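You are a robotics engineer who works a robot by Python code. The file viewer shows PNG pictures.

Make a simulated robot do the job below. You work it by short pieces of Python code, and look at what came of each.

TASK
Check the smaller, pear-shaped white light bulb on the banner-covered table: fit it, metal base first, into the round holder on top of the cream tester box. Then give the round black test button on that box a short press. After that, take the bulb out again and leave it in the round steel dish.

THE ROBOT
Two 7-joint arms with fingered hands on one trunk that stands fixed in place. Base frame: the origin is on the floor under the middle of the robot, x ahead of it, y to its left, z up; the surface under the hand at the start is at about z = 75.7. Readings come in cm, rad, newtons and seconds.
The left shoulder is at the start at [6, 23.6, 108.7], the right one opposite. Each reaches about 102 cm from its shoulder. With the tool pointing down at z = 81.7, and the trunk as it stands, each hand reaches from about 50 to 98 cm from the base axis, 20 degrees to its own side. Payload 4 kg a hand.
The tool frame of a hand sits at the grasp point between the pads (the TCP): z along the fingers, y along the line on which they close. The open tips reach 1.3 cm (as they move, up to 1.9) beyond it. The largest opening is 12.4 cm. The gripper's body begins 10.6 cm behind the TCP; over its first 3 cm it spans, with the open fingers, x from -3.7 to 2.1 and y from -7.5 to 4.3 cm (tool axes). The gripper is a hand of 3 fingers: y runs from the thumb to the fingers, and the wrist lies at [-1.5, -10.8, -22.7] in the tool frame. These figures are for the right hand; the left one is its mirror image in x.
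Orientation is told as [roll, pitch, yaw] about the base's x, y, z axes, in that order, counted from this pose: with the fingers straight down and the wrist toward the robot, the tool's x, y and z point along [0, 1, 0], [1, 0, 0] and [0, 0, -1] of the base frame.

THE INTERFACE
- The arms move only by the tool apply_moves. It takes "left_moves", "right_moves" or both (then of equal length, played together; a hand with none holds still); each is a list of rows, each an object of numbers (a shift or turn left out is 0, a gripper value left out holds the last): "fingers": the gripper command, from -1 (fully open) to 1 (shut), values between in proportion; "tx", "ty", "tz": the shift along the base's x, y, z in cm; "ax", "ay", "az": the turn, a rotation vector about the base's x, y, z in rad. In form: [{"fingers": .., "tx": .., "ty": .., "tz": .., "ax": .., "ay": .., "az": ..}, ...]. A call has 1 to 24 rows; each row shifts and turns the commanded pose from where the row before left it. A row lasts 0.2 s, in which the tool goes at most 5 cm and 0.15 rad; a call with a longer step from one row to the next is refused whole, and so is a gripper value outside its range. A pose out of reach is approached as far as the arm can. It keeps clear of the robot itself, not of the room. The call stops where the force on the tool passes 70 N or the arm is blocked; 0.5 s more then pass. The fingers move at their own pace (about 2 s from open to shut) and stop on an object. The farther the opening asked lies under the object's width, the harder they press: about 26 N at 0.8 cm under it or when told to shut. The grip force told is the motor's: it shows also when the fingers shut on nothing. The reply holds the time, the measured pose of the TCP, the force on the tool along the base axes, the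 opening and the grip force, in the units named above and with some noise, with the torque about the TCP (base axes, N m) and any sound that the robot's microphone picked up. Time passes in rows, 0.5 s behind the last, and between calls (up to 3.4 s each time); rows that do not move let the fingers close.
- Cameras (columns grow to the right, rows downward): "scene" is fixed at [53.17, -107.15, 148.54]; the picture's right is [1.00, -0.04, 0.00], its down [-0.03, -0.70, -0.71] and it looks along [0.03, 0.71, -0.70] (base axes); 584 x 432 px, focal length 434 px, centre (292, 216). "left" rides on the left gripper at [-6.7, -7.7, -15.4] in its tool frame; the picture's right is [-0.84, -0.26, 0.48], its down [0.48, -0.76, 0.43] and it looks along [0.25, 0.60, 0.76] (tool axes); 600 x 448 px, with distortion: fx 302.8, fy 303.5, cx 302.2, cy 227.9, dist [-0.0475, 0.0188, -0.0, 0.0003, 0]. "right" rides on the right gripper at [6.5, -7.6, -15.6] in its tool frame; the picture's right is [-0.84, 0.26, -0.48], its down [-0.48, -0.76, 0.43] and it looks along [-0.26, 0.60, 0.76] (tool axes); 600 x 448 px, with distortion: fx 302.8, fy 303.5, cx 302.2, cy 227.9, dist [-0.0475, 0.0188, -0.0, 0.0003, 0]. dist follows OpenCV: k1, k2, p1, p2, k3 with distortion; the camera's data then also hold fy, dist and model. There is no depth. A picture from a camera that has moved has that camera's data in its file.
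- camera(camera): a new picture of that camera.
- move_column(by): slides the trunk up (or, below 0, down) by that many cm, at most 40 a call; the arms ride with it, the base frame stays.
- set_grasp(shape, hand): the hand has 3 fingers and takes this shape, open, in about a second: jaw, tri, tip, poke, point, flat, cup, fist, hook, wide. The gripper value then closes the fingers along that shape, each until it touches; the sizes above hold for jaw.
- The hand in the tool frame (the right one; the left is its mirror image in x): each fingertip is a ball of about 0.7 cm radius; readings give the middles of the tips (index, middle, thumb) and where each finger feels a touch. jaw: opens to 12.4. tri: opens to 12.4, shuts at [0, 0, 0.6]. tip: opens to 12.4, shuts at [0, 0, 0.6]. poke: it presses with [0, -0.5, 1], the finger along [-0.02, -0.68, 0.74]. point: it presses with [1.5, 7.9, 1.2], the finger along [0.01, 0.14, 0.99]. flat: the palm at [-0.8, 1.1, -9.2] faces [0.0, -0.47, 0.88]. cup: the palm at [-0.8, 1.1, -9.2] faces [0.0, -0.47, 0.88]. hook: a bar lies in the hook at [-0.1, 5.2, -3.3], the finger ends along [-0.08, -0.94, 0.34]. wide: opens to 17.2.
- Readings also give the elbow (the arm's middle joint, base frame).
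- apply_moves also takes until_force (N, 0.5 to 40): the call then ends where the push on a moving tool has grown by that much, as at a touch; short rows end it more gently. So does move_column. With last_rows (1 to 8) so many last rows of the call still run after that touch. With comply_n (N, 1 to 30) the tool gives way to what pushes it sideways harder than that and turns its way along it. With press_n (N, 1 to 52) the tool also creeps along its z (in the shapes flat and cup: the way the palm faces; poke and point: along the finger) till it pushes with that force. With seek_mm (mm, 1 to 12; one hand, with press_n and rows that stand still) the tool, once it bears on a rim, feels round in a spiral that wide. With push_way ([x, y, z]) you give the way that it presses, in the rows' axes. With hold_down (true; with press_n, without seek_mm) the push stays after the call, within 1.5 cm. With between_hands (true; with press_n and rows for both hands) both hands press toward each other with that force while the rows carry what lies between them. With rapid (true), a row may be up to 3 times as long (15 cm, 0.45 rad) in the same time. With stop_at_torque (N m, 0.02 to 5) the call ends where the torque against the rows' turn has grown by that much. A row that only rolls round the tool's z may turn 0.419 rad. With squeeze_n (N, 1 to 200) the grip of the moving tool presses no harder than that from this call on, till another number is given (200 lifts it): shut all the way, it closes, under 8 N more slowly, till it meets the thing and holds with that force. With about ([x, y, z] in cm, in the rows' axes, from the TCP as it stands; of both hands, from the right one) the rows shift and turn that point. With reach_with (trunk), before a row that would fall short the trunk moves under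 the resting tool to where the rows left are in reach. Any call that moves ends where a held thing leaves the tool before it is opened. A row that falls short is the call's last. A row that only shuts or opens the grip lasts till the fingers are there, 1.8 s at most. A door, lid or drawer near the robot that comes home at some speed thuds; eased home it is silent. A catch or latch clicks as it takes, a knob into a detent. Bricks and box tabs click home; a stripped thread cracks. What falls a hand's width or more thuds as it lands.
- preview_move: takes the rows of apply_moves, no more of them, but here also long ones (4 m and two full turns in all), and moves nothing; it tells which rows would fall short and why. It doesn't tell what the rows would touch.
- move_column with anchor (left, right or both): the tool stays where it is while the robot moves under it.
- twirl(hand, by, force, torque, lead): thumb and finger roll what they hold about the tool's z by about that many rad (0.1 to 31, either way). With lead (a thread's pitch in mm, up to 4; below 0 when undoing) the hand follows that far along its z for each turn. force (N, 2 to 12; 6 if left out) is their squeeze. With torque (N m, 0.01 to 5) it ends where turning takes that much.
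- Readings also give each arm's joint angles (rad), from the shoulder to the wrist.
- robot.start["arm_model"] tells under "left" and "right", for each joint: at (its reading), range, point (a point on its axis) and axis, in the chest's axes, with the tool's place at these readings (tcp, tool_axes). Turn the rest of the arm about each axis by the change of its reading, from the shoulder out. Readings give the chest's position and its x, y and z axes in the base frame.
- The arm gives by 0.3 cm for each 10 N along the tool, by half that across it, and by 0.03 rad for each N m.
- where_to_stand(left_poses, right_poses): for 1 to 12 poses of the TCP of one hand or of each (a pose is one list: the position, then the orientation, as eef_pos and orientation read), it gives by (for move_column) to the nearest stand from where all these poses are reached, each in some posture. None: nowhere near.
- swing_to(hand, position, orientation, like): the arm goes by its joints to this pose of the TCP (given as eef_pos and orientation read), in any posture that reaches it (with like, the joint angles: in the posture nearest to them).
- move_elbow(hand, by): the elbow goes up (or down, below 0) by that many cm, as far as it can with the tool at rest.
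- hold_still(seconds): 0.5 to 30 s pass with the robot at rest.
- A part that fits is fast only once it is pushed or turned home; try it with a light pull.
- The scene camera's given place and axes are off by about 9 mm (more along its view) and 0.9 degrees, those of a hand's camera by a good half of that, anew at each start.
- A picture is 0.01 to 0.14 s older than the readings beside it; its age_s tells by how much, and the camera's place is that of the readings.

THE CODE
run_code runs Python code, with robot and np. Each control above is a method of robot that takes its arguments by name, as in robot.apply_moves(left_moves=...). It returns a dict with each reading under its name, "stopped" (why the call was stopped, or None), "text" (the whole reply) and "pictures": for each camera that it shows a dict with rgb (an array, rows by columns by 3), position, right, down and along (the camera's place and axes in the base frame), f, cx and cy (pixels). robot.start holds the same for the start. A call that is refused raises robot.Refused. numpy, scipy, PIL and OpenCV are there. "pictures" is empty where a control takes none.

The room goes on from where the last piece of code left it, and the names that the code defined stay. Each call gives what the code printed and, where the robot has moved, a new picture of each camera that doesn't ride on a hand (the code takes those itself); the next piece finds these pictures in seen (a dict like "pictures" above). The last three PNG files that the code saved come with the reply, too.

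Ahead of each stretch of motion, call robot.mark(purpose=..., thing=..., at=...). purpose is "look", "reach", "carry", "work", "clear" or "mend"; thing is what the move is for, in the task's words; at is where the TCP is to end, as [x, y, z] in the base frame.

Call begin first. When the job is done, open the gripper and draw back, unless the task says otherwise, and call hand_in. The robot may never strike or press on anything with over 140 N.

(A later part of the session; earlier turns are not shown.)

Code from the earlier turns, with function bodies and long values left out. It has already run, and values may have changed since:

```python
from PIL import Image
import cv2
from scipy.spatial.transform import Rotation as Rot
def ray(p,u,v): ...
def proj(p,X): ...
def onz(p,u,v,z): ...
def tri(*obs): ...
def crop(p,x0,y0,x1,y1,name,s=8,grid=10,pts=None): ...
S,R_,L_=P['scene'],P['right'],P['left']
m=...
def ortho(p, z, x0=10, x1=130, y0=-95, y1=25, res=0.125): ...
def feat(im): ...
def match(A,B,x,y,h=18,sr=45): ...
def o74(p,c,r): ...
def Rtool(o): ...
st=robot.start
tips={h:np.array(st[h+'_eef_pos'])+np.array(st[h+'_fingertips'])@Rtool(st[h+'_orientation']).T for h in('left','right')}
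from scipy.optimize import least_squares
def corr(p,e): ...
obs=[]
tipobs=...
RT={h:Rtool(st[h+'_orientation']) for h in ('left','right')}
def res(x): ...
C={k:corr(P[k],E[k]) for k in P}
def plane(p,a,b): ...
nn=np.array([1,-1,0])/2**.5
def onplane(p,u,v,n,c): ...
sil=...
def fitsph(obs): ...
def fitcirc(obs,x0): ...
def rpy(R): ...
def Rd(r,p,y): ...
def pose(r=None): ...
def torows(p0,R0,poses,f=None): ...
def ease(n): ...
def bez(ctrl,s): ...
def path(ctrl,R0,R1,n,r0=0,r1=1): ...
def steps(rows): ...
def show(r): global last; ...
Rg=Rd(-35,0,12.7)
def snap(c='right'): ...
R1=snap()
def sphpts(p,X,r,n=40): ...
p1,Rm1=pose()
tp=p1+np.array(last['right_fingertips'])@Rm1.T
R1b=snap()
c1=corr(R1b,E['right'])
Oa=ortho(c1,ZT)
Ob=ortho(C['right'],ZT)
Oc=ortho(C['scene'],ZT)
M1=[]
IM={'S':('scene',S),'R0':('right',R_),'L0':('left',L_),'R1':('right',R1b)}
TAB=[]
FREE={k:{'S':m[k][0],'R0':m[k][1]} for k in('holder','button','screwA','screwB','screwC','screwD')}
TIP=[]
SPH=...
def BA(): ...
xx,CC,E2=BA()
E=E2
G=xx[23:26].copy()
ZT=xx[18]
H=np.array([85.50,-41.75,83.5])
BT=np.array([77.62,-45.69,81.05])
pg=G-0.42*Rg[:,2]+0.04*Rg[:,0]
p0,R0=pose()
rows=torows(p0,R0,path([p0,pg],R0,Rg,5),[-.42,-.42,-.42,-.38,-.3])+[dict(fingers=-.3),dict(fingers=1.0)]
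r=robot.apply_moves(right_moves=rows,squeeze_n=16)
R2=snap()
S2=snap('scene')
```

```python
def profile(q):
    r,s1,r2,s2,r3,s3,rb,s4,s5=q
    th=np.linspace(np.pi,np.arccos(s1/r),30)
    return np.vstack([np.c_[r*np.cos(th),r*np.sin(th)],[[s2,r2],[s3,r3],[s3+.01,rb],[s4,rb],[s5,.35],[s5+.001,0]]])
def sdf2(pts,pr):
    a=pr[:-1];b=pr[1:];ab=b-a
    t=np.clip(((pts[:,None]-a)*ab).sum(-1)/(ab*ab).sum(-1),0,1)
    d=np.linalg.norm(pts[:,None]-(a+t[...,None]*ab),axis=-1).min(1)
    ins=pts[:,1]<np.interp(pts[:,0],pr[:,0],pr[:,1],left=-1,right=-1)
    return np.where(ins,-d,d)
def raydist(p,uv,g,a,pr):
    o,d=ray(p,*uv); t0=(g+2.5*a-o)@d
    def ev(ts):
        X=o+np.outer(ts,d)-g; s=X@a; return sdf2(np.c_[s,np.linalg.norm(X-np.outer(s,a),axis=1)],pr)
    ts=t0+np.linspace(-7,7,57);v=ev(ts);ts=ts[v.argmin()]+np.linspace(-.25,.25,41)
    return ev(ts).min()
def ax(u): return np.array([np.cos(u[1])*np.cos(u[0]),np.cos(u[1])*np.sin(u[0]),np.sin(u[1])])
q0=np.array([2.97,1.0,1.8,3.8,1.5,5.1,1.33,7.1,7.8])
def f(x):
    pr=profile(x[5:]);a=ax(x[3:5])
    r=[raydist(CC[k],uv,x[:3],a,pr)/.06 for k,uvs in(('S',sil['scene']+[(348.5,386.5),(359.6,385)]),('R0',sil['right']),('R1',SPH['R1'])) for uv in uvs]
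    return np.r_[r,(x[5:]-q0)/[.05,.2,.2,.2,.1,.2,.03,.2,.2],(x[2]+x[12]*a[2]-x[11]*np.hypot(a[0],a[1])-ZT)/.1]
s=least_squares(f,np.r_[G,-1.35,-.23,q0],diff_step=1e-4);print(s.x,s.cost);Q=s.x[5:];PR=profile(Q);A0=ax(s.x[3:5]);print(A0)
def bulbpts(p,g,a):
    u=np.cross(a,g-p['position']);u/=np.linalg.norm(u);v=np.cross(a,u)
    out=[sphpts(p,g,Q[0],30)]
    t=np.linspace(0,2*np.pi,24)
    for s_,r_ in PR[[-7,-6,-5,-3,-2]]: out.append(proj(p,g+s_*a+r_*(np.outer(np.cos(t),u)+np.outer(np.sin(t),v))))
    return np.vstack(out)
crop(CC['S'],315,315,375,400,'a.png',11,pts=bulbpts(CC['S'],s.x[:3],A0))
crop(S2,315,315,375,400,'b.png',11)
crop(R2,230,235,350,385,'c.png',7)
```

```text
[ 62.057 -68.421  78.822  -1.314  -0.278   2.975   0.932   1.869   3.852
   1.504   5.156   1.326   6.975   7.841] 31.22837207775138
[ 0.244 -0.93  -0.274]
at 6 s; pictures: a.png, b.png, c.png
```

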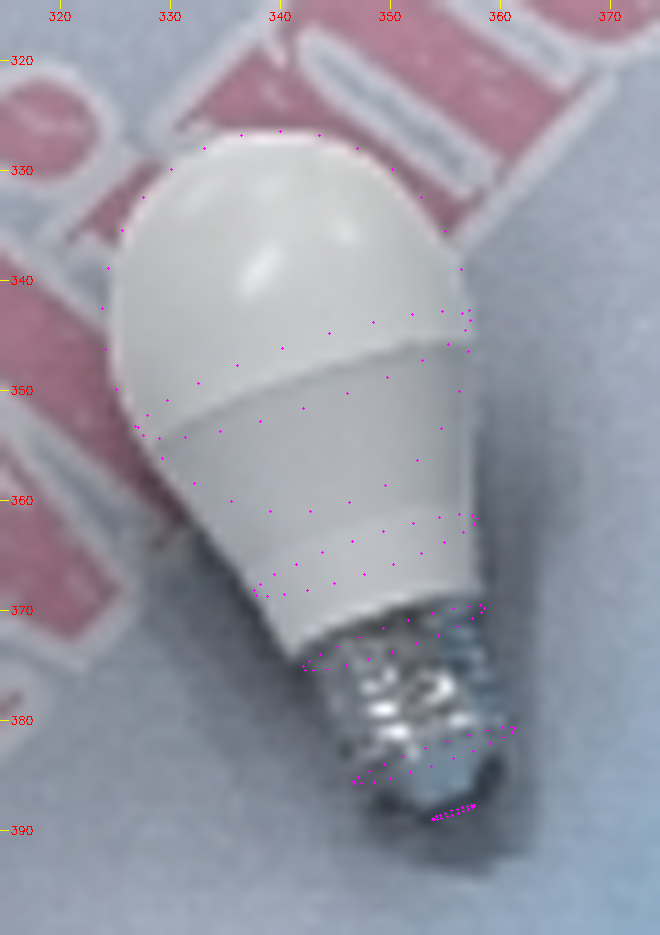

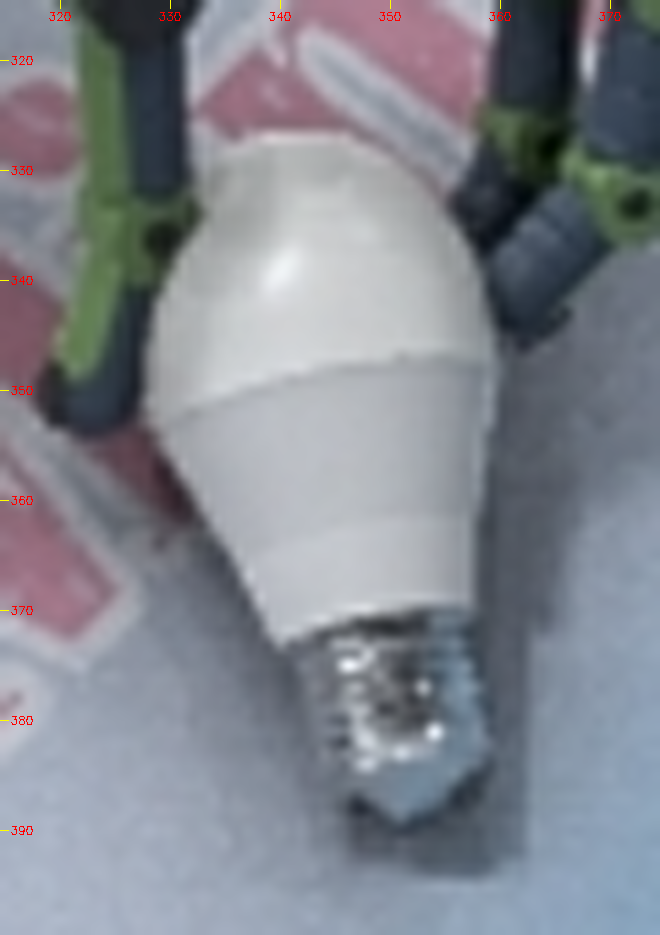

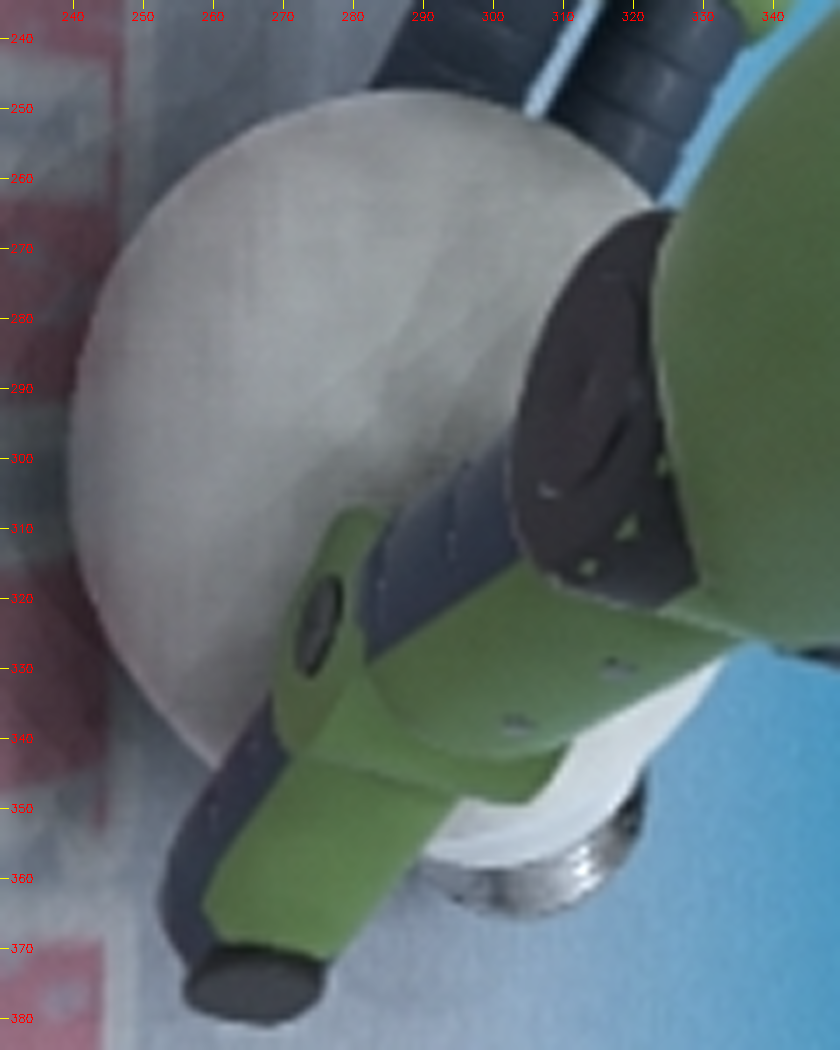

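```python
cS=corr(S2,E['scene']); c2=corr(R2,E['right'])
silS2=[(343,326.3),(337,326.9),(349,327.9),(354,331.5),(358.3,339),(359.6,346),(359.3,353),(358,361),(357.5,369),(327.6,346),(328.6,352.5),(332,359.5),(336,366.3),(339.6,372.8),(342.6,377),(344.3,383.5),(358.2,375),(358.9,381.5),(351.5,389.3),(347.5,387.3),(356.5,386.3)]
silR2=[(288,247.1),(270,250.7),(255,261),(245,275),(240,291),(239.3,303),(242,319),(249,332),(259,343.5),(305,250.7),(320,260),(331,332),(323,343),(314,353.7),(300,358.3),(292,357)]
silR2b=[(321.7,349),(319,357.5),(312,363.7),(303,365.6),(295,363.8)]
def f(x):
    pr=profile(x[10:]);a=ax(x[3:5]);a2=ax(x[8:10])
    r=[raydist(CC[k],uv,x[:3],a,pr)/sg for k,uvs,sg in(('S',sil['scene'],.08),('R0',sil['right'],.08),('R1',SPH['R1'],.06)) for uv in uvs]
    r+=[raydist(cS,uv,x[5:8],a2,pr)/.08 for uv in silS2]+[raydist(c2,uv,x[5:8],a2,pr)/.04 for uv in silR2+silR2b]
    return np.r_[r,(x[10:]-q0)/[.05,.4,.2,.2,.1,.2,.03,.2,.2]]
s=least_squares(f,np.r_[G,-1.35,-.23,G,-1.45,-.23,q0],diff_step=1e-4);print(s.x,s.cost);print(s.fun.round(1))
Q=s.x[10:];PR=profile(Q);A0=ax(s.x[3:5]);g2=s.x[5:8];A2=ax(s.x[8:10]);print(A0,A2)
p2,Rm2=pose(); gt=Rm2.T@(g2-p2); at=Rm2.T@A2; print('in tool',gt,at)
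crop(cS,315,315,375,400,'b.png',11,pts=bulbpts(cS,g2,A2))
crop(c2,230,235,350,385,'c.png',7,pts=bulbpts(c2,g2,A2))
```

```text
[ 62.045 -68.4    78.853  -1.311  -0.291  62.429 -68.403  79.043  -1.407
  -0.289   2.951   0.939   1.913   3.896   1.513   5.122   1.267   7.145
   7.774] 139.10456297438859
[ 0.   0.6  0.4 -0.4 -1.3 -1.   0.   0.5  0.6 -0.3  1.4  0.6 -0.3 -0.7
  0.3  1.2  0.3 -0.4 -0.2  1.7  0.3  1.7  0.2  0.4  0.5  1.1  1.2  0.5
 -0.3  0.1  0.9 -1.  -1.6 -1.   0.3  0.1  0.6  1.8  0.4  0.   0.7  1.3
 -2.2  1.1 -1.6 -0.1  0.4  0.7  0.4 -0.6 -0.7 -1.1 -0.6 -1.2 -1.1 -0.9
  0.8  0.5 -1.9 -2.2 -2.6  1.   1.9  1.5  1.9  2.   1.7 -0.  -2.   1.4
  0.8 -1.1  1.7  2.2  1.4  0.2 -0.9 -1.2 -0.7 -0.9  0.4 -0.4 -2.2  0.2
  0.4 -8.  -8.5 -2.9  1.6  2.3  2.2  1.9  2.6 -0.4 -0.2  0.6  0.5  0.1
  0.1 -2.1  0.2 -0.1]
[ 0.246 -0.926 -0.287] [ 0.156 -0.946 -0.285]
in tool [-0.001  0.273  0.327] [-0.619 -0.059  0.783]
at 6 s; pictures: b.png, c.png
```

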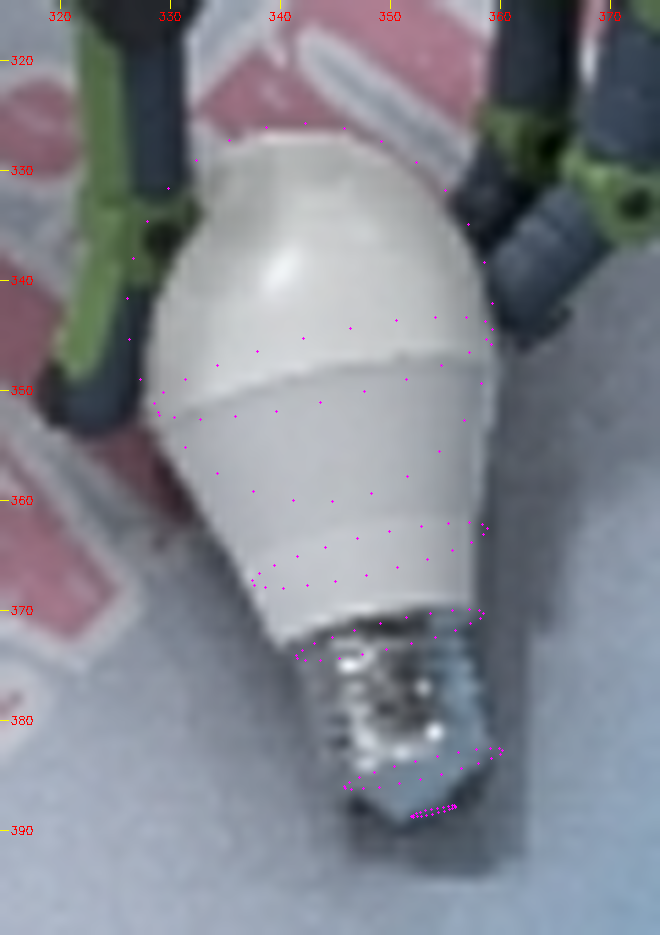

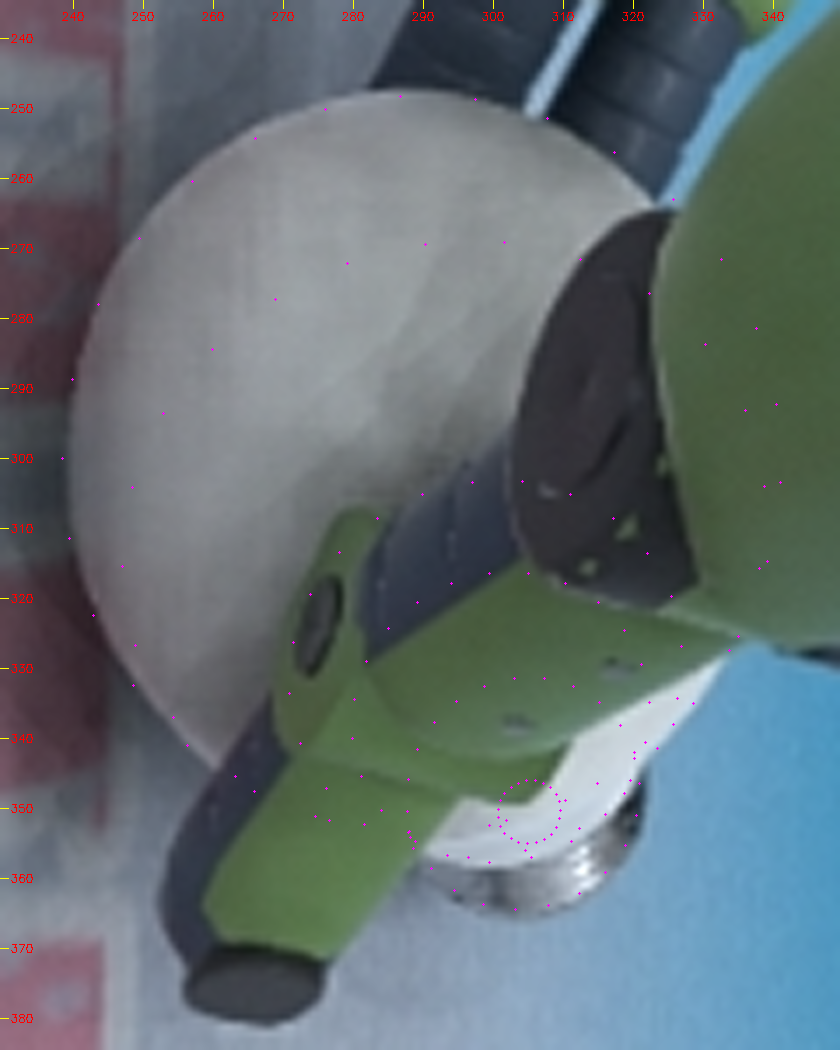

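```python
def profile(q):
    r,ad,r1,s1,r2,s2,r3,s3,rb,s4,s5=q
    th=np.linspace(np.pi,np.pi/2,24)
    return np.vstack([np.c_[ad*np.cos(th),r*np.sin(th)],[[s1,r1],[s2,r2],[s3,r3],[s3+.01,rb],[s4,rb],[s5,.35],[s5+.001,0]]])
def nobase(pr): return np.vstack([pr[:-4],[[pr[-5,0]+.001,0]]])
q0=np.array([2.92,3.3,2.7,1.0,1.85,3.4,1.52,4.7,1.32,6.6,7.4]); qs=[.1,.4,.15,.3,.15,.3,.08,.4,.03,.4,.4]
neckR2=silR2[-4:]; domeR2=silR2[:-4]
def f(x):
    pr=profile(x[10:]);a=ax(x[3:5]);a2=ax(x[8:10])
    r=[raydist(CC[k],uv,x[:3],a,pr)/sg for k,uvs,sg in(('S',sil['scene'],.08),('R0',sil['right'],.08),('R1',SPH['R1'],.06)) for uv in uvs]
    r+=[raydist(cS,uv,x[5:8],a2,pr)/.08 for uv in silS2]+[raydist(c2,uv,x[5:8],a2,pr)/.04 for uv in domeR2+silR2b]+[raydist(c2,uv,x[5:8],a2,nobase(pr))/.04 for uv in neckR2]
    return np.r_[r,(x[10:]-q0)/qs]
s=least_squares(f,np.r_[G+.4*A0,-1.35,-.23,g2+.4*A2,-1.45,-.23,q0],diff_step=1e-4);print(s.x,s.cost);print(s.fun.round(1))
Q=s.x[10:];PR=profile(Q);A0=ax(s.x[3:5]);g2=s.x[5:8];A2=ax(s.x[8:10]);print(A0,A2)
gt=Rm2.T@(g2-p2); at=Rm2.T@A2; print('in tool',gt,at)
def bulbpts(p,g,a,pr=None):
    pr=PR if pr is None else pr
    d=g-p['position']; u=np.cross(a,d);u/=np.linalg.norm(u);v=np.cross(a,u)
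    t=np.linspace(0,2*np.pi,90);out=[]
    def hull(rows):
        pts=np.vstack([proj(p,g+s_*a+r_*(np.outer(np.cos(t),u)+np.outer(np.sin(t),v))) for s_,r_ in rows]).astype(np.float32)
        h=cv2.convexHull(pts)[:,0]; h=np.vstack([h,h[:1]]); L=np.r_[0,np.cumsum(np.linalg.norm(np.diff(h,axis=0),axis=1))]
        q=np.arange(0,L[-1],1.5); return np.c_[np.interp(q,L,h[:,0]),np.interp(q,L,h[:,1])]
    return np.vstack([hull(pr[:-5]),hull(pr[-6:-4]),hull(pr[-4:])])
crop(cS,315,315,375,400,'b.png',11,pts=bulbpts(cS,g2,A2))
crop(c2,230,235,350,385,'c.png',7,pts=bulbpts(c2,g2,A2))
```

```text
[ 62.131 -68.61   78.722  -1.327  -0.251  62.539 -68.652  78.863  -1.444
  -0.262   2.92    3.306   2.804   1.032   1.897   3.544   1.54    4.703
   1.315   6.573   7.564] 25.401201699017758
[-0.7 -0.3 -0.1 -0.  -0.2 -0.   0.3 -0.6  0.1  0.2  1.6  0.6  0.3  0.
  0.4 -0.3 -0.3  0.1  0.3  0.8 -0.7  1.3 -0.1  0.1 -0.2  0.1  0.6  0.8
  0.5  0.7  0.  -1.4 -1.4 -1.   0.5  0.8  0.9  0.6  0.1  0.4  0.9  0.3
 -1.9  1.9 -1.3  0.2  0.4 -0.   0.   0.5 -0.  -1.3 -0.6 -1.  -0.5 -0.9
 -0.8 -0.4 -1.3 -1.2 -1.3  0.4  1.3  1.3  1.2  0.  -0.7  0.8 -0.6 -0.2
  0.8  0.2  1.2  1.1  0.4 -0.2 -0.6 -0.6 -0.  -0.3 -0.   0.3 -0.3 -0.
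 -0.   0.2 -0.2 -0.8 -0.2  0.9  0.3 -0.5 -0.6  0.   0.   0.7  0.1  0.3
  0.5  0.2  0.  -0.2 -0.1  0.4]
[ 0.233 -0.94  -0.248] [ 0.122 -0.958 -0.259]
in tool [-0.116  0.325  0.628] [-0.637 -0.095  0.765]
at 6 s; pictures: b.png, c.png
```

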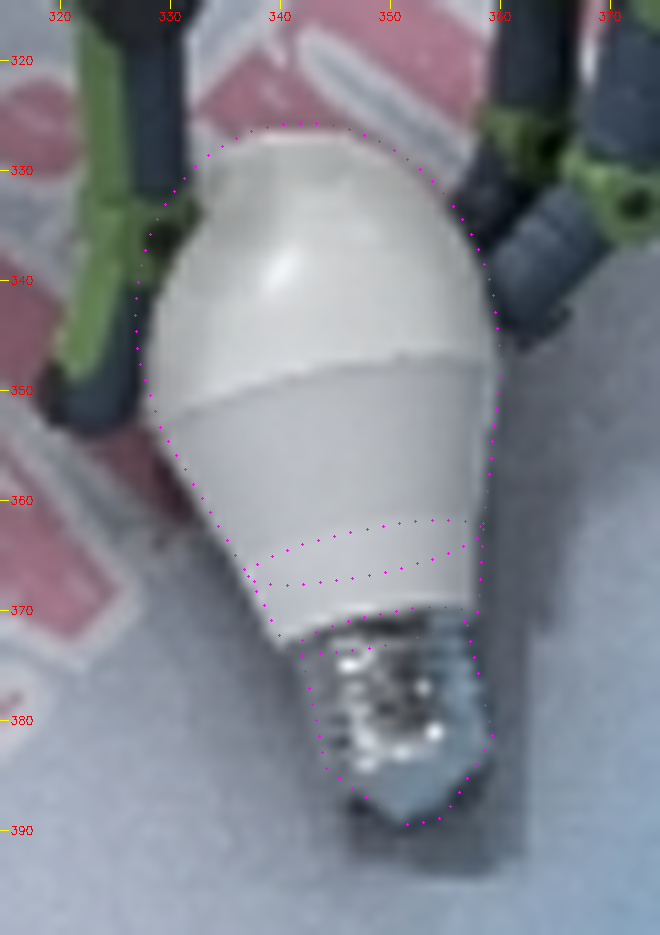

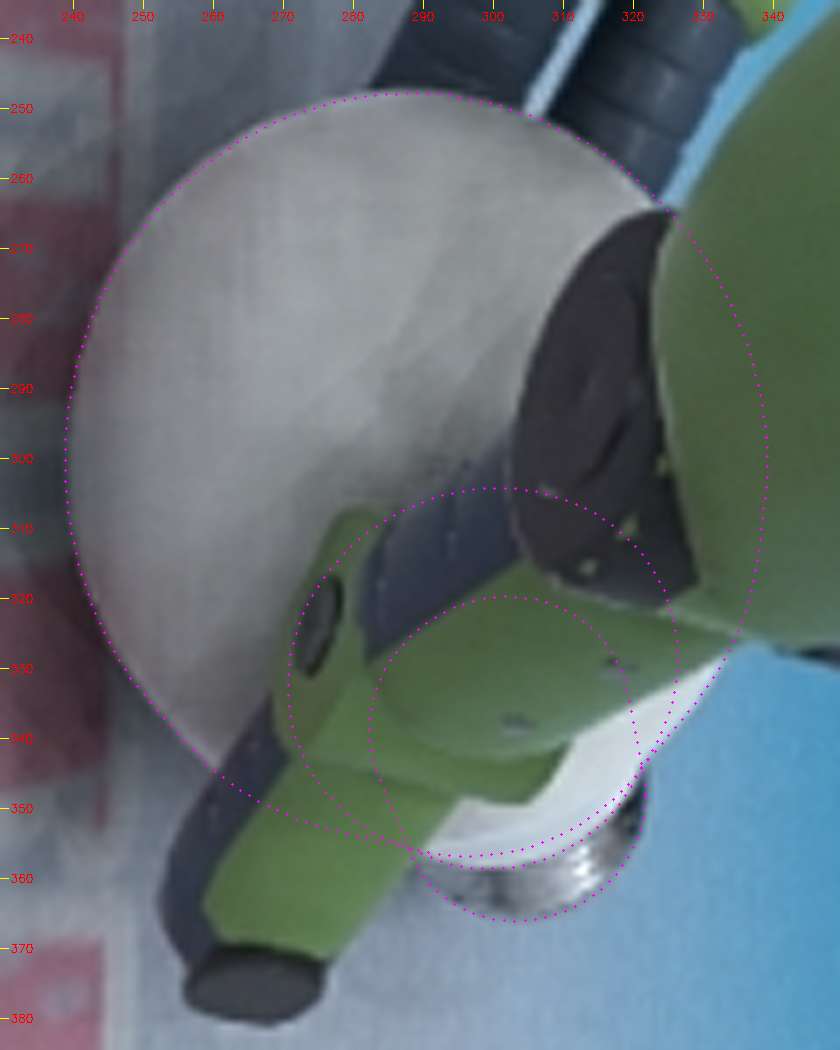

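```python
def align(R,a_t,target=np.array([0,0,-1.])):
    v=R@a_t; w=np.cross(v,target); s_=np.linalg.norm(w)
    return Rot.from_rotvec(w/s_*np.arctan2(s_,v@target)).as_matrix()@R
Ri=align(Rd(41.4,0,-35),at); print(np.degrees(rpy(Ri)))
def camat(p,R):
    q=dict(c2); T=R@Rm2.T
    q['position']=p+T@(c2['position']-p2)
    for k in('right','down','along'): q[k]=T@c2[k]
    return q
def circ(c,r,n=60):
    t=np.linspace(0,2*np.pi,n);return c+r*np.c_[np.cos(t),np.sin(t),0*t]
hov=H+[-0.6,-0.9,Q[-1]+3.8]-Ri@gt
cv_=camat(hov,Ri); crop(c2,100,150,450,448,'a.png',3,20,pts=np.vstack([proj(cv_,circ(H,1.48)),proj(cv_,circ(H,2.1)),proj(cv_,circ(BT,1)),proj(cv_,np.array([[84.838,-35.959,80.903],[74.082,-46.659,80.898],[80.591,-53.148,80.859],[91.216,-42.503,80.946]]))]))
p0,R0=pose()
ps=path([p0,p0+[0,1,13],hov+[-8,-9,5],hov],R0,Ri,19,.08,.95)
rows=torows(p0,R0,ps);print(steps(rows))
for p,R in ps:
    tip=p+R@(gt+Q[-1]*at); w=p+R@np.array([-1.5,-10.8,-22.7]); cam=p+R@np.array([6.5,-7.6,-15.6]); kn=p+R@np.array([-2.8,7.5,-5])
    print(p.round(1),'tip',tip.round(1),'wrist',w.round(1),'n',round(w@nn),round(cam@nn),round(kn@nn))
print(robot.preview_move(right_moves=rows)['text'])
```

```text
[ 39.804  -5.439 -34.924]
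(np.float64(3.1820924804204966), np.float64(0.12057030198345167))
[ 62.1 -68.2  80.3] tip [ 63.5 -75.8  77.9] wrist [ 49.  -59.1  99.7] n 76 76 96
[ 62.3 -68.   81.5] tip [ 63.6 -75.6  79.1] wrist [ 49.1 -58.8 101. ] n 76 76 96
[ 62.5 -67.6  83. ] tip [ 63.8 -75.1  80.4] wrist [ 49.3 -58.8 102.6] n 76 76 96
[ 63.  -67.   84.7] tip [ 64.  -74.4  81.6] wrist [ 49.7 -59.1 104.6] n 77 76 96
[ 63.7 -66.1  86.5] tip [ 64.5 -73.2  82.8] wrist [ 50.3 -59.3 106.8] n 78 77 96
[ 64.7 -64.9  88.4] tip [ 65.3 -71.7  84.1] wrist [ 51.1 -59.4 108.9] n 78 77 97
[ 66.  -63.4  90.2] tip [ 66.4 -69.8  85.3] wrist [ 52.1 -59.2 110.8] n 79 78 97
[ 67.5 -61.6  91.9] tip [ 67.8 -67.5  86.4] wrist [ 53.3 -58.8 112.5] n 79 78 97
[ 69.3 -59.6  93.4] tip [ 69.4 -64.9  87.3] wrist [ 54.6 -58.1 113.8] n 80 79 98
[ 71.2 -57.4  94.7] tip [ 71.2 -62.   88.1] wrist [ 56.1 -57.3 114.8] n 80 79 98
[ 73.3 -55.1  95.7] tip [ 73.2 -59.   88.6] wrist [ 57.5 -56.3 115.3] n 80 80 98
[ 75.3 -52.9  96.4] tip [ 75.2 -56.1  88.9] wrist [ 58.9 -55.2 115.4] n 81 80 98
[ 77.2 -50.7  96.8] tip [ 77.2 -53.2  89. ] wrist [ 60.2 -54.1 115.1] n 81 81 98
[ 79.  -48.8  96.9] tip [ 79.1 -50.5  89. ] wrist [ 61.4 -52.9 114.5] n 81 81 98
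[ 80.5 -47.   96.8] tip [ 80.8 -48.1  88.7] wrist [ 62.4 -51.9 113.6] n 81 81 98
[ 81.9 -45.5  96.5] tip [ 82.2 -46.1  88.4] wrist [ 63.3 -50.9 112.6] n 81 82 98
[ 83.  -44.3  96.1] tip [ 83.4 -44.4  88. ] wrist [ 64.  -50.1 111.6] n 81 82 98
[ 83.8 -43.4  95.7] tip [ 84.3 -43.3  87.7] wrist [ 64.7 -49.2 111.1] n 81 82 98
[ 84.4 -42.7  95.4] tip [ 84.9 -42.6  87.3] wrist [ 65.3 -48.5 110.8] n 80 82 98
every row is in reach
right fingertips at the last pose, as now bent (base frame): [[87.7, -43.9, 95.7], [87.2, -45.1, 94.6], [82.0, -40.4, 94.3]]
at 6 s; pictures: scene, a.png
```

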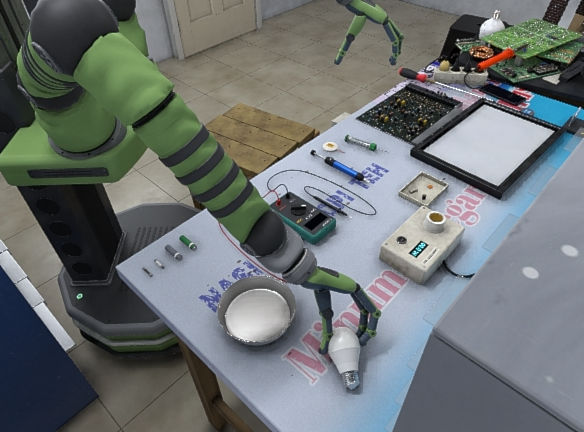

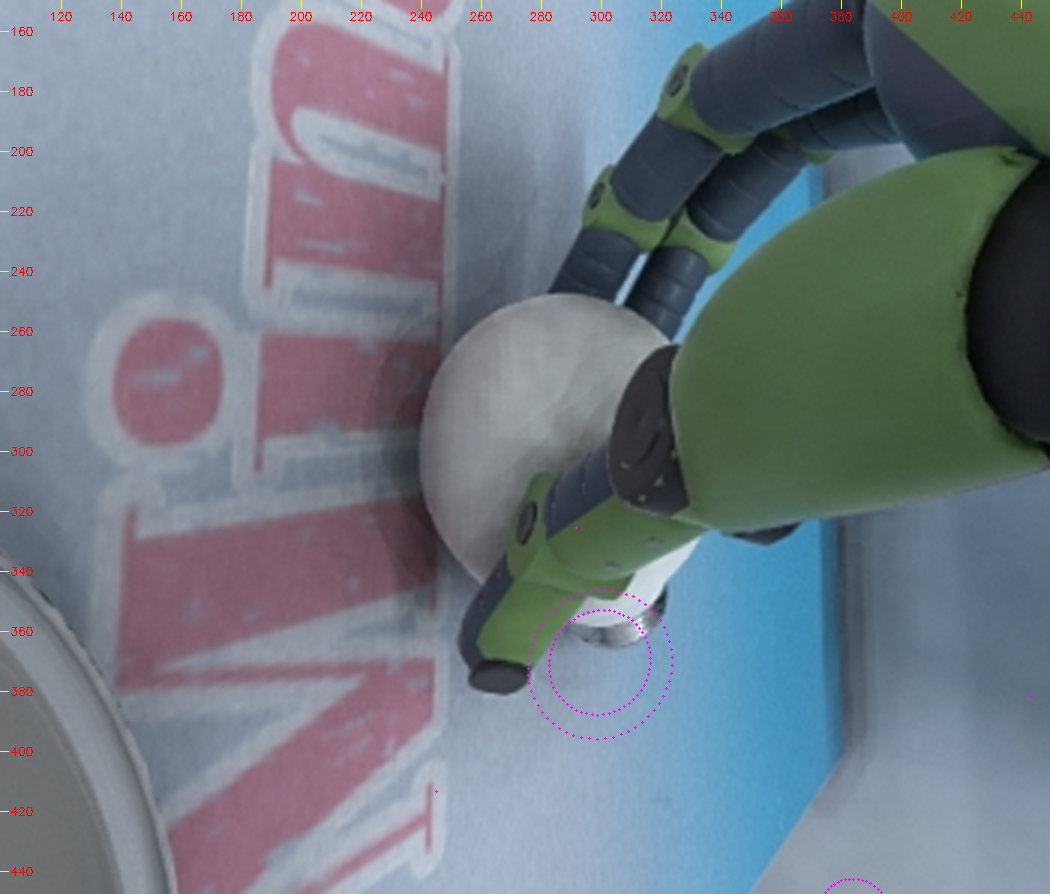

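```python
robot.mark(purpose='carry',thing='light bulb to the round holder',at=[float(v) for v in H+[0,0,Q[-1]-2.6]-Ri@gt])
r=robot.apply_moves(right_moves=rows);show(r);print(hov,rpy(Ri))
R3=snap();S3=snap('scene')
Image.fromarray(R3['rgb']).resize((1200,896),Image.LANCZOS).save('a.png')
p3,Rm3=pose();c3=corr(R3,E['right']);cS=corr(S3,E['scene'])
g3=p3+Rm3@gt;a3=Rm3@at
crop(cS,400,140,480,240,'b.png',10,pts=np.vstack([bulbpts(cS,g3,a3),proj(cS,circ(H,1.48,30))]))
crop(c3,230,235,350,410,'c.png',6,pts=np.vstack([bulbpts(c3,g3,a3),proj(c3,circ(H,1.48)),proj(c3,circ(H,2.1))]))
```

```text
stopped: None
t: 10.5
right_eef_pos: [84.46, -42.66, 95.27]
right_orientation: [0.701, -0.087, -0.613]
right_contact_force: [0.0, 0.1, 0.0]
right_wrist_torque: [0.02, 0.02, 0.01]
right_grip_width: 5.35
right_grip_force: 16.0
right_shape: jaw
right_fingertips: [[0.75, 3.33, 0.55], [-0.83, 3.48, 0.5], [0.06, -3.26, 0.72]]
right_touch: [[0.69, 2.81, 0.5], [-0.88, 3.01, 0.69], [0.27, -1.57, -1.37]]
right_joint angles: [0.55, 0.754, 0.297, 1.391, 0.583, 0.037, -0.372]
right_elbow: [31.93, -46.29, 128.36]
right joints allow a turn about the tool's z of: [1.571, -1.571]
trunk travel left (down, up): [-45.0, 14.0]
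[ 84.412 -42.691  95.387] [ 0.695 -0.095 -0.61 ]
at 10 s; pictures: scene, a.png, b.png, c.png
```

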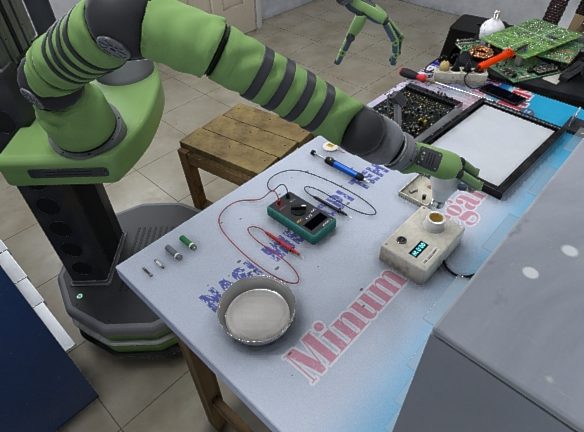

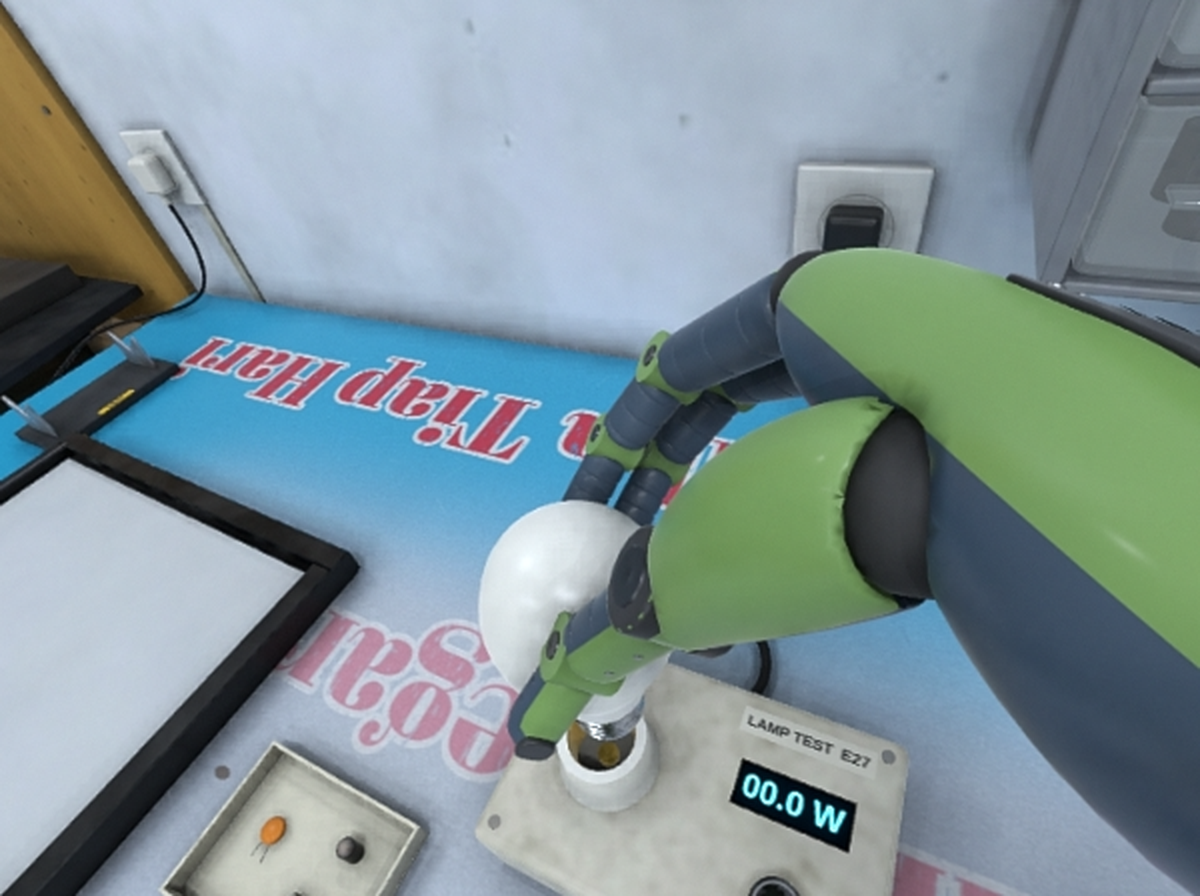

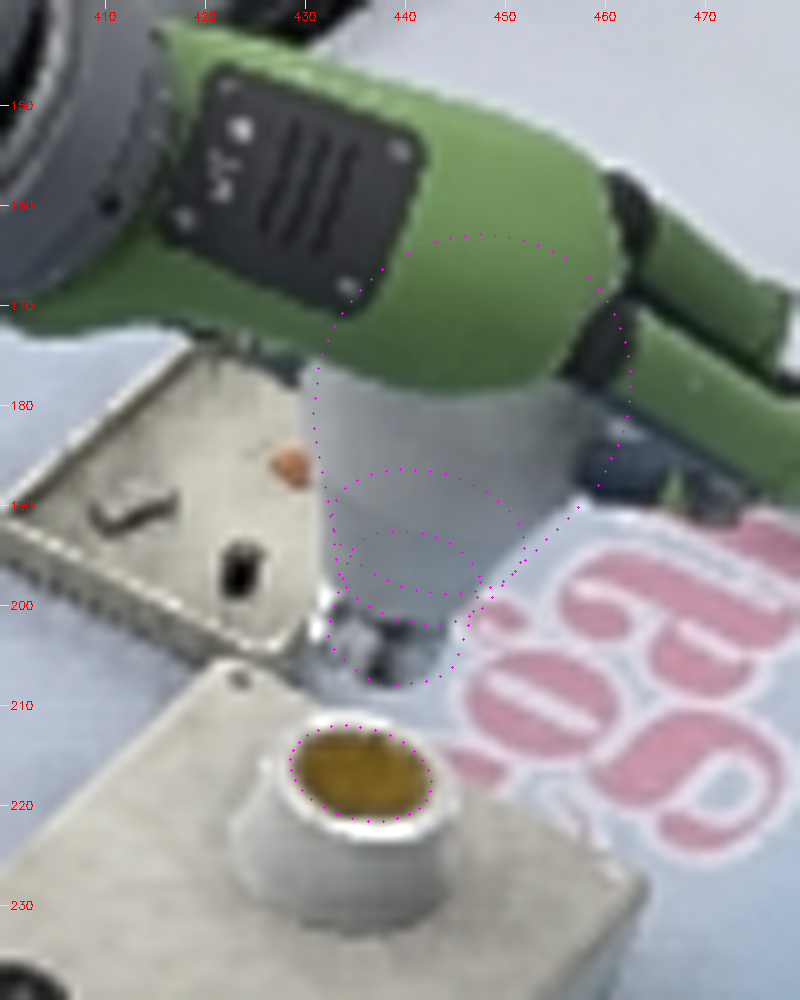

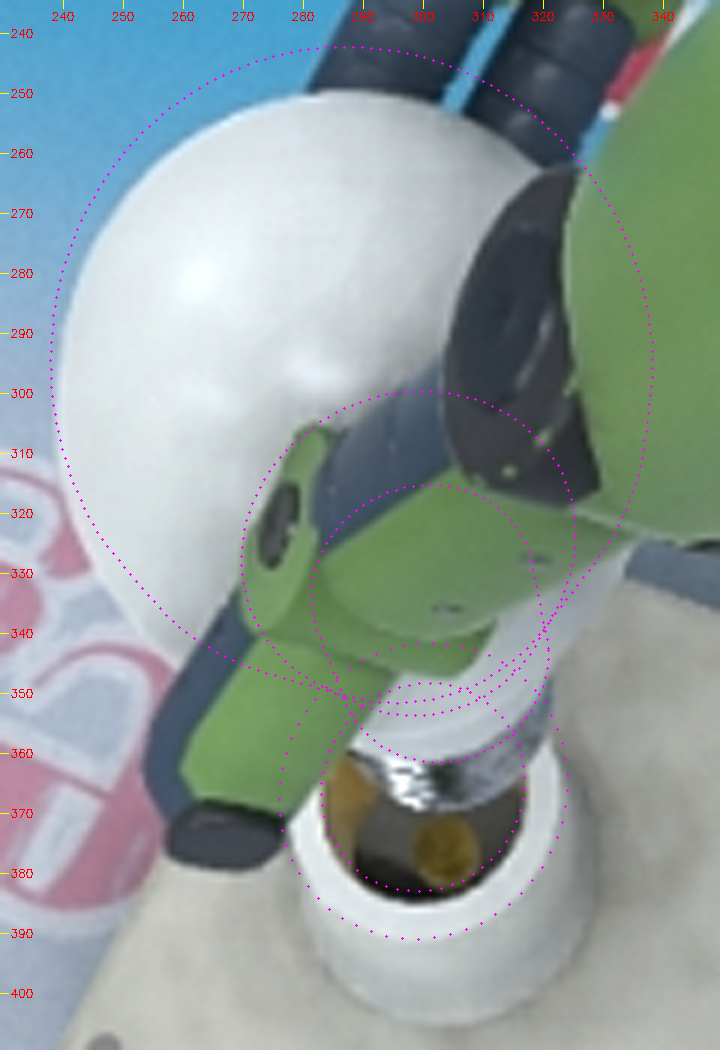

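```python
def camR(p): 
    U,_,Vt=np.linalg.svd(np.stack([p['right'],p['down'],p['along']],1).astype(float));return U@Vt
pS,RS=pose(st); mR=RS.T@camR(R_); mp=RS.T@(np.array(R_['position'])-pS)
def toolof(p):
    R=camR(p)@mR.T; return np.array(p['position'])-R@mp,R
for nm,p,pp in(('1',R1b,(p1,Rm1)),('2',R2,(p2,Rm2)),('3',R3,(p3,Rm3))):
    a,b=toolof(p);print(nm,a,rpy(b),'reading',pp[0],rpy(pp[1]))
print(mp)
crop(R3,230,240,345,410,'a.png',6)
crop(R3,270,330,340,410,'b.png',13,5)
crop(S3,420,170,470,230,'c.png',16,5)
```

```text
1 [ 61.063 -63.518  85.811] [-0.614 -0.002  0.225] reading [ 60.85 -63.42  85.78] [-0.614 -0.003  0.225]
2 [ 62.287 -68.302  79.327] [-0.611  0.001  0.224] reading [ 62.12 -68.28  79.31] [-0.613  0.     0.225]
3 [ 84.344 -42.712  95.011] [ 0.7   -0.086 -0.615] reading [ 84.46 -42.66  95.27] [ 0.701 -0.087 -0.613]
[  6.631  -7.677 -15.634]
at 10 s; pictures: a.png, b.png, c.png
```

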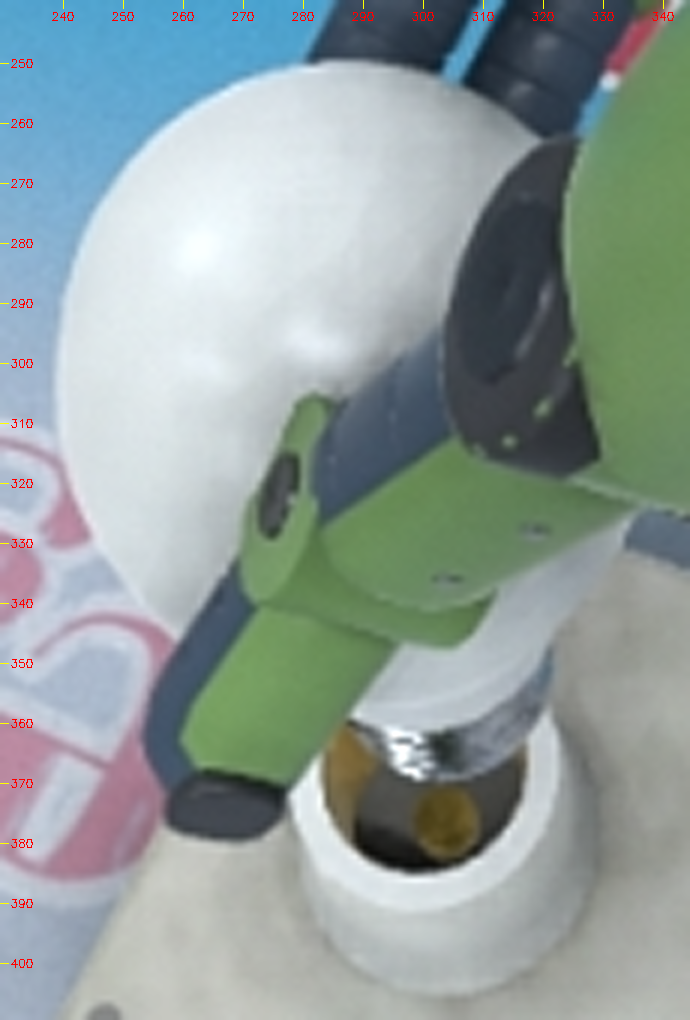

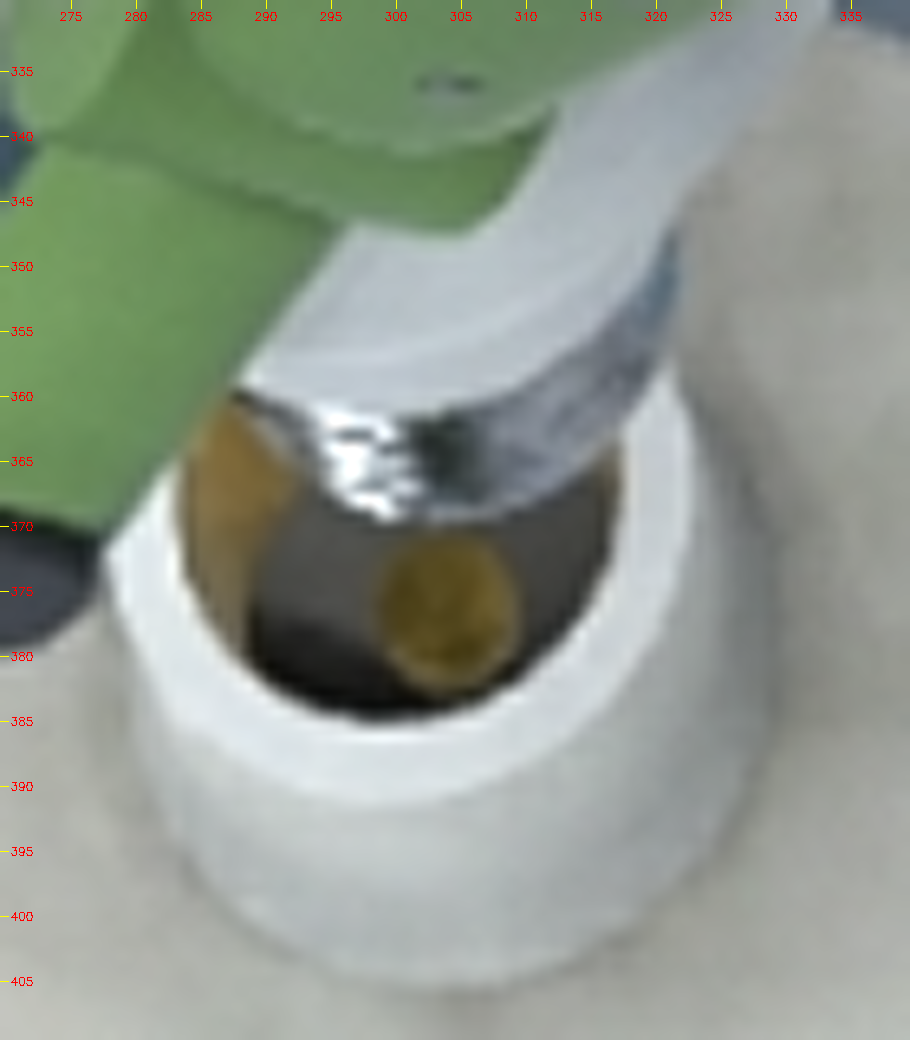

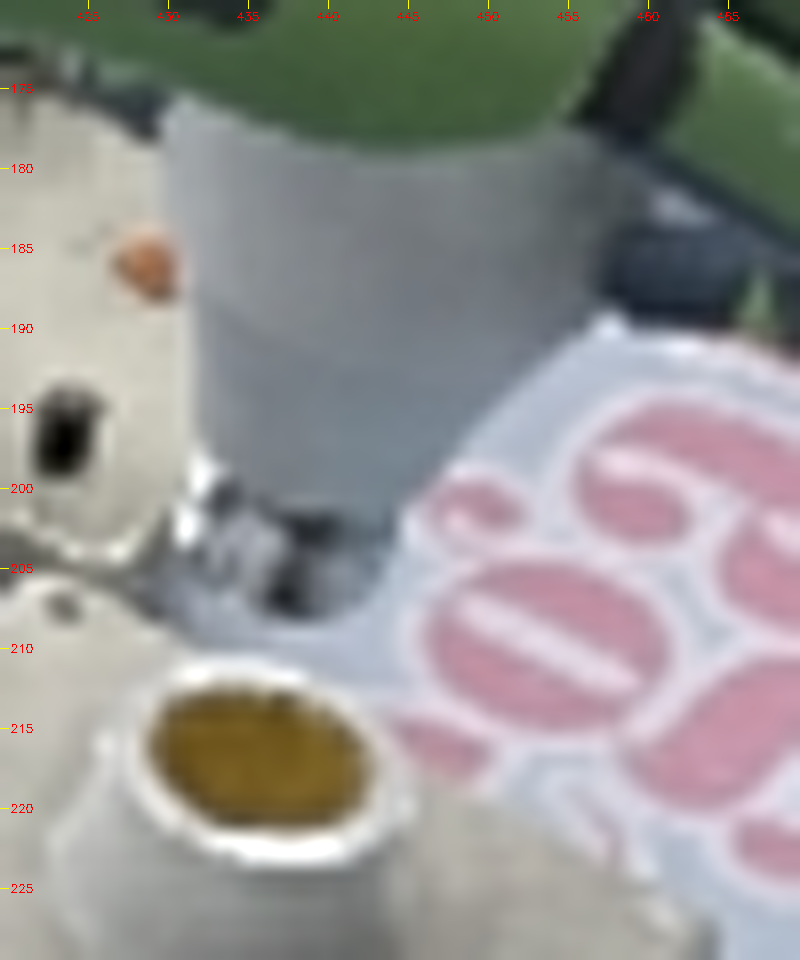

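```python
crop(R3,230,340,470,448,'d.png',5)
Oa=ortho(c3,ZT); Ob=ortho(CC['R0'],ZT); Oc=ortho(CC['S'],ZT); Od=ortho(CC['L0'],ZT)
M3=[]
for x_,y_ in [(98,-32),(95,-29),(98.5,-26),(101,-30),(119.5,-37),(115,-40.5),(124,-35),(74,-53),(71,-56)]:
    t={}
    for k,O_ in(('R0',Ob),('S',Oc),('L0',Od)):
        try: a,b,s_=match(Oa,O_,x_,y_,h=14,sr=12)
        except Exception: continue
        a[2]=b[2]=ZT
        if s_>.96: t['R3']=proj(c3,a)[0]; t[k]=proj(CC[k],b)[0]; print((x_,y_),k,(b-a)[:2],round(s_,2))
    if t: M3.append(t)
```

```text
(98, -32) R0 [0.33  0.156] 0.99
(98, -32) S [0.323 0.202] 0.99
(98, -32) L0 [0.344 0.168] 0.99
(95, -29) R0 [0.312 0.174] 0.96
(95, -29) S [0.296 0.22 ] 0.98
(95, -29) L0 [0.312 0.18 ] 0.97
(98.5, -26) R0 [0.312 0.223] 0.98
(98.5, -26) S [0.331 0.251] 0.98
(98.5, -26) L0 [0.309 0.226] 0.98
(101, -30) R0 [0.362 0.197] 0.98
(101, -30) S [0.345 0.262] 0.99
(101, -30) L0 [0.373 0.19 ] 0.99
(119.5, -37) R0 [0.628 0.177] 0.98
(119.5, -37) L0 [0.642 0.161] 0.99
(115, -40.5) R0 [0.574 0.107] 0.98
(115, -40.5) L0 [0.584 0.108] 0.99
(124, -35) R0 [0.697 0.199] 0.97
(124, -35) L0 [0.724 0.183] 0.98
at 10 s; pictures: d.png
```

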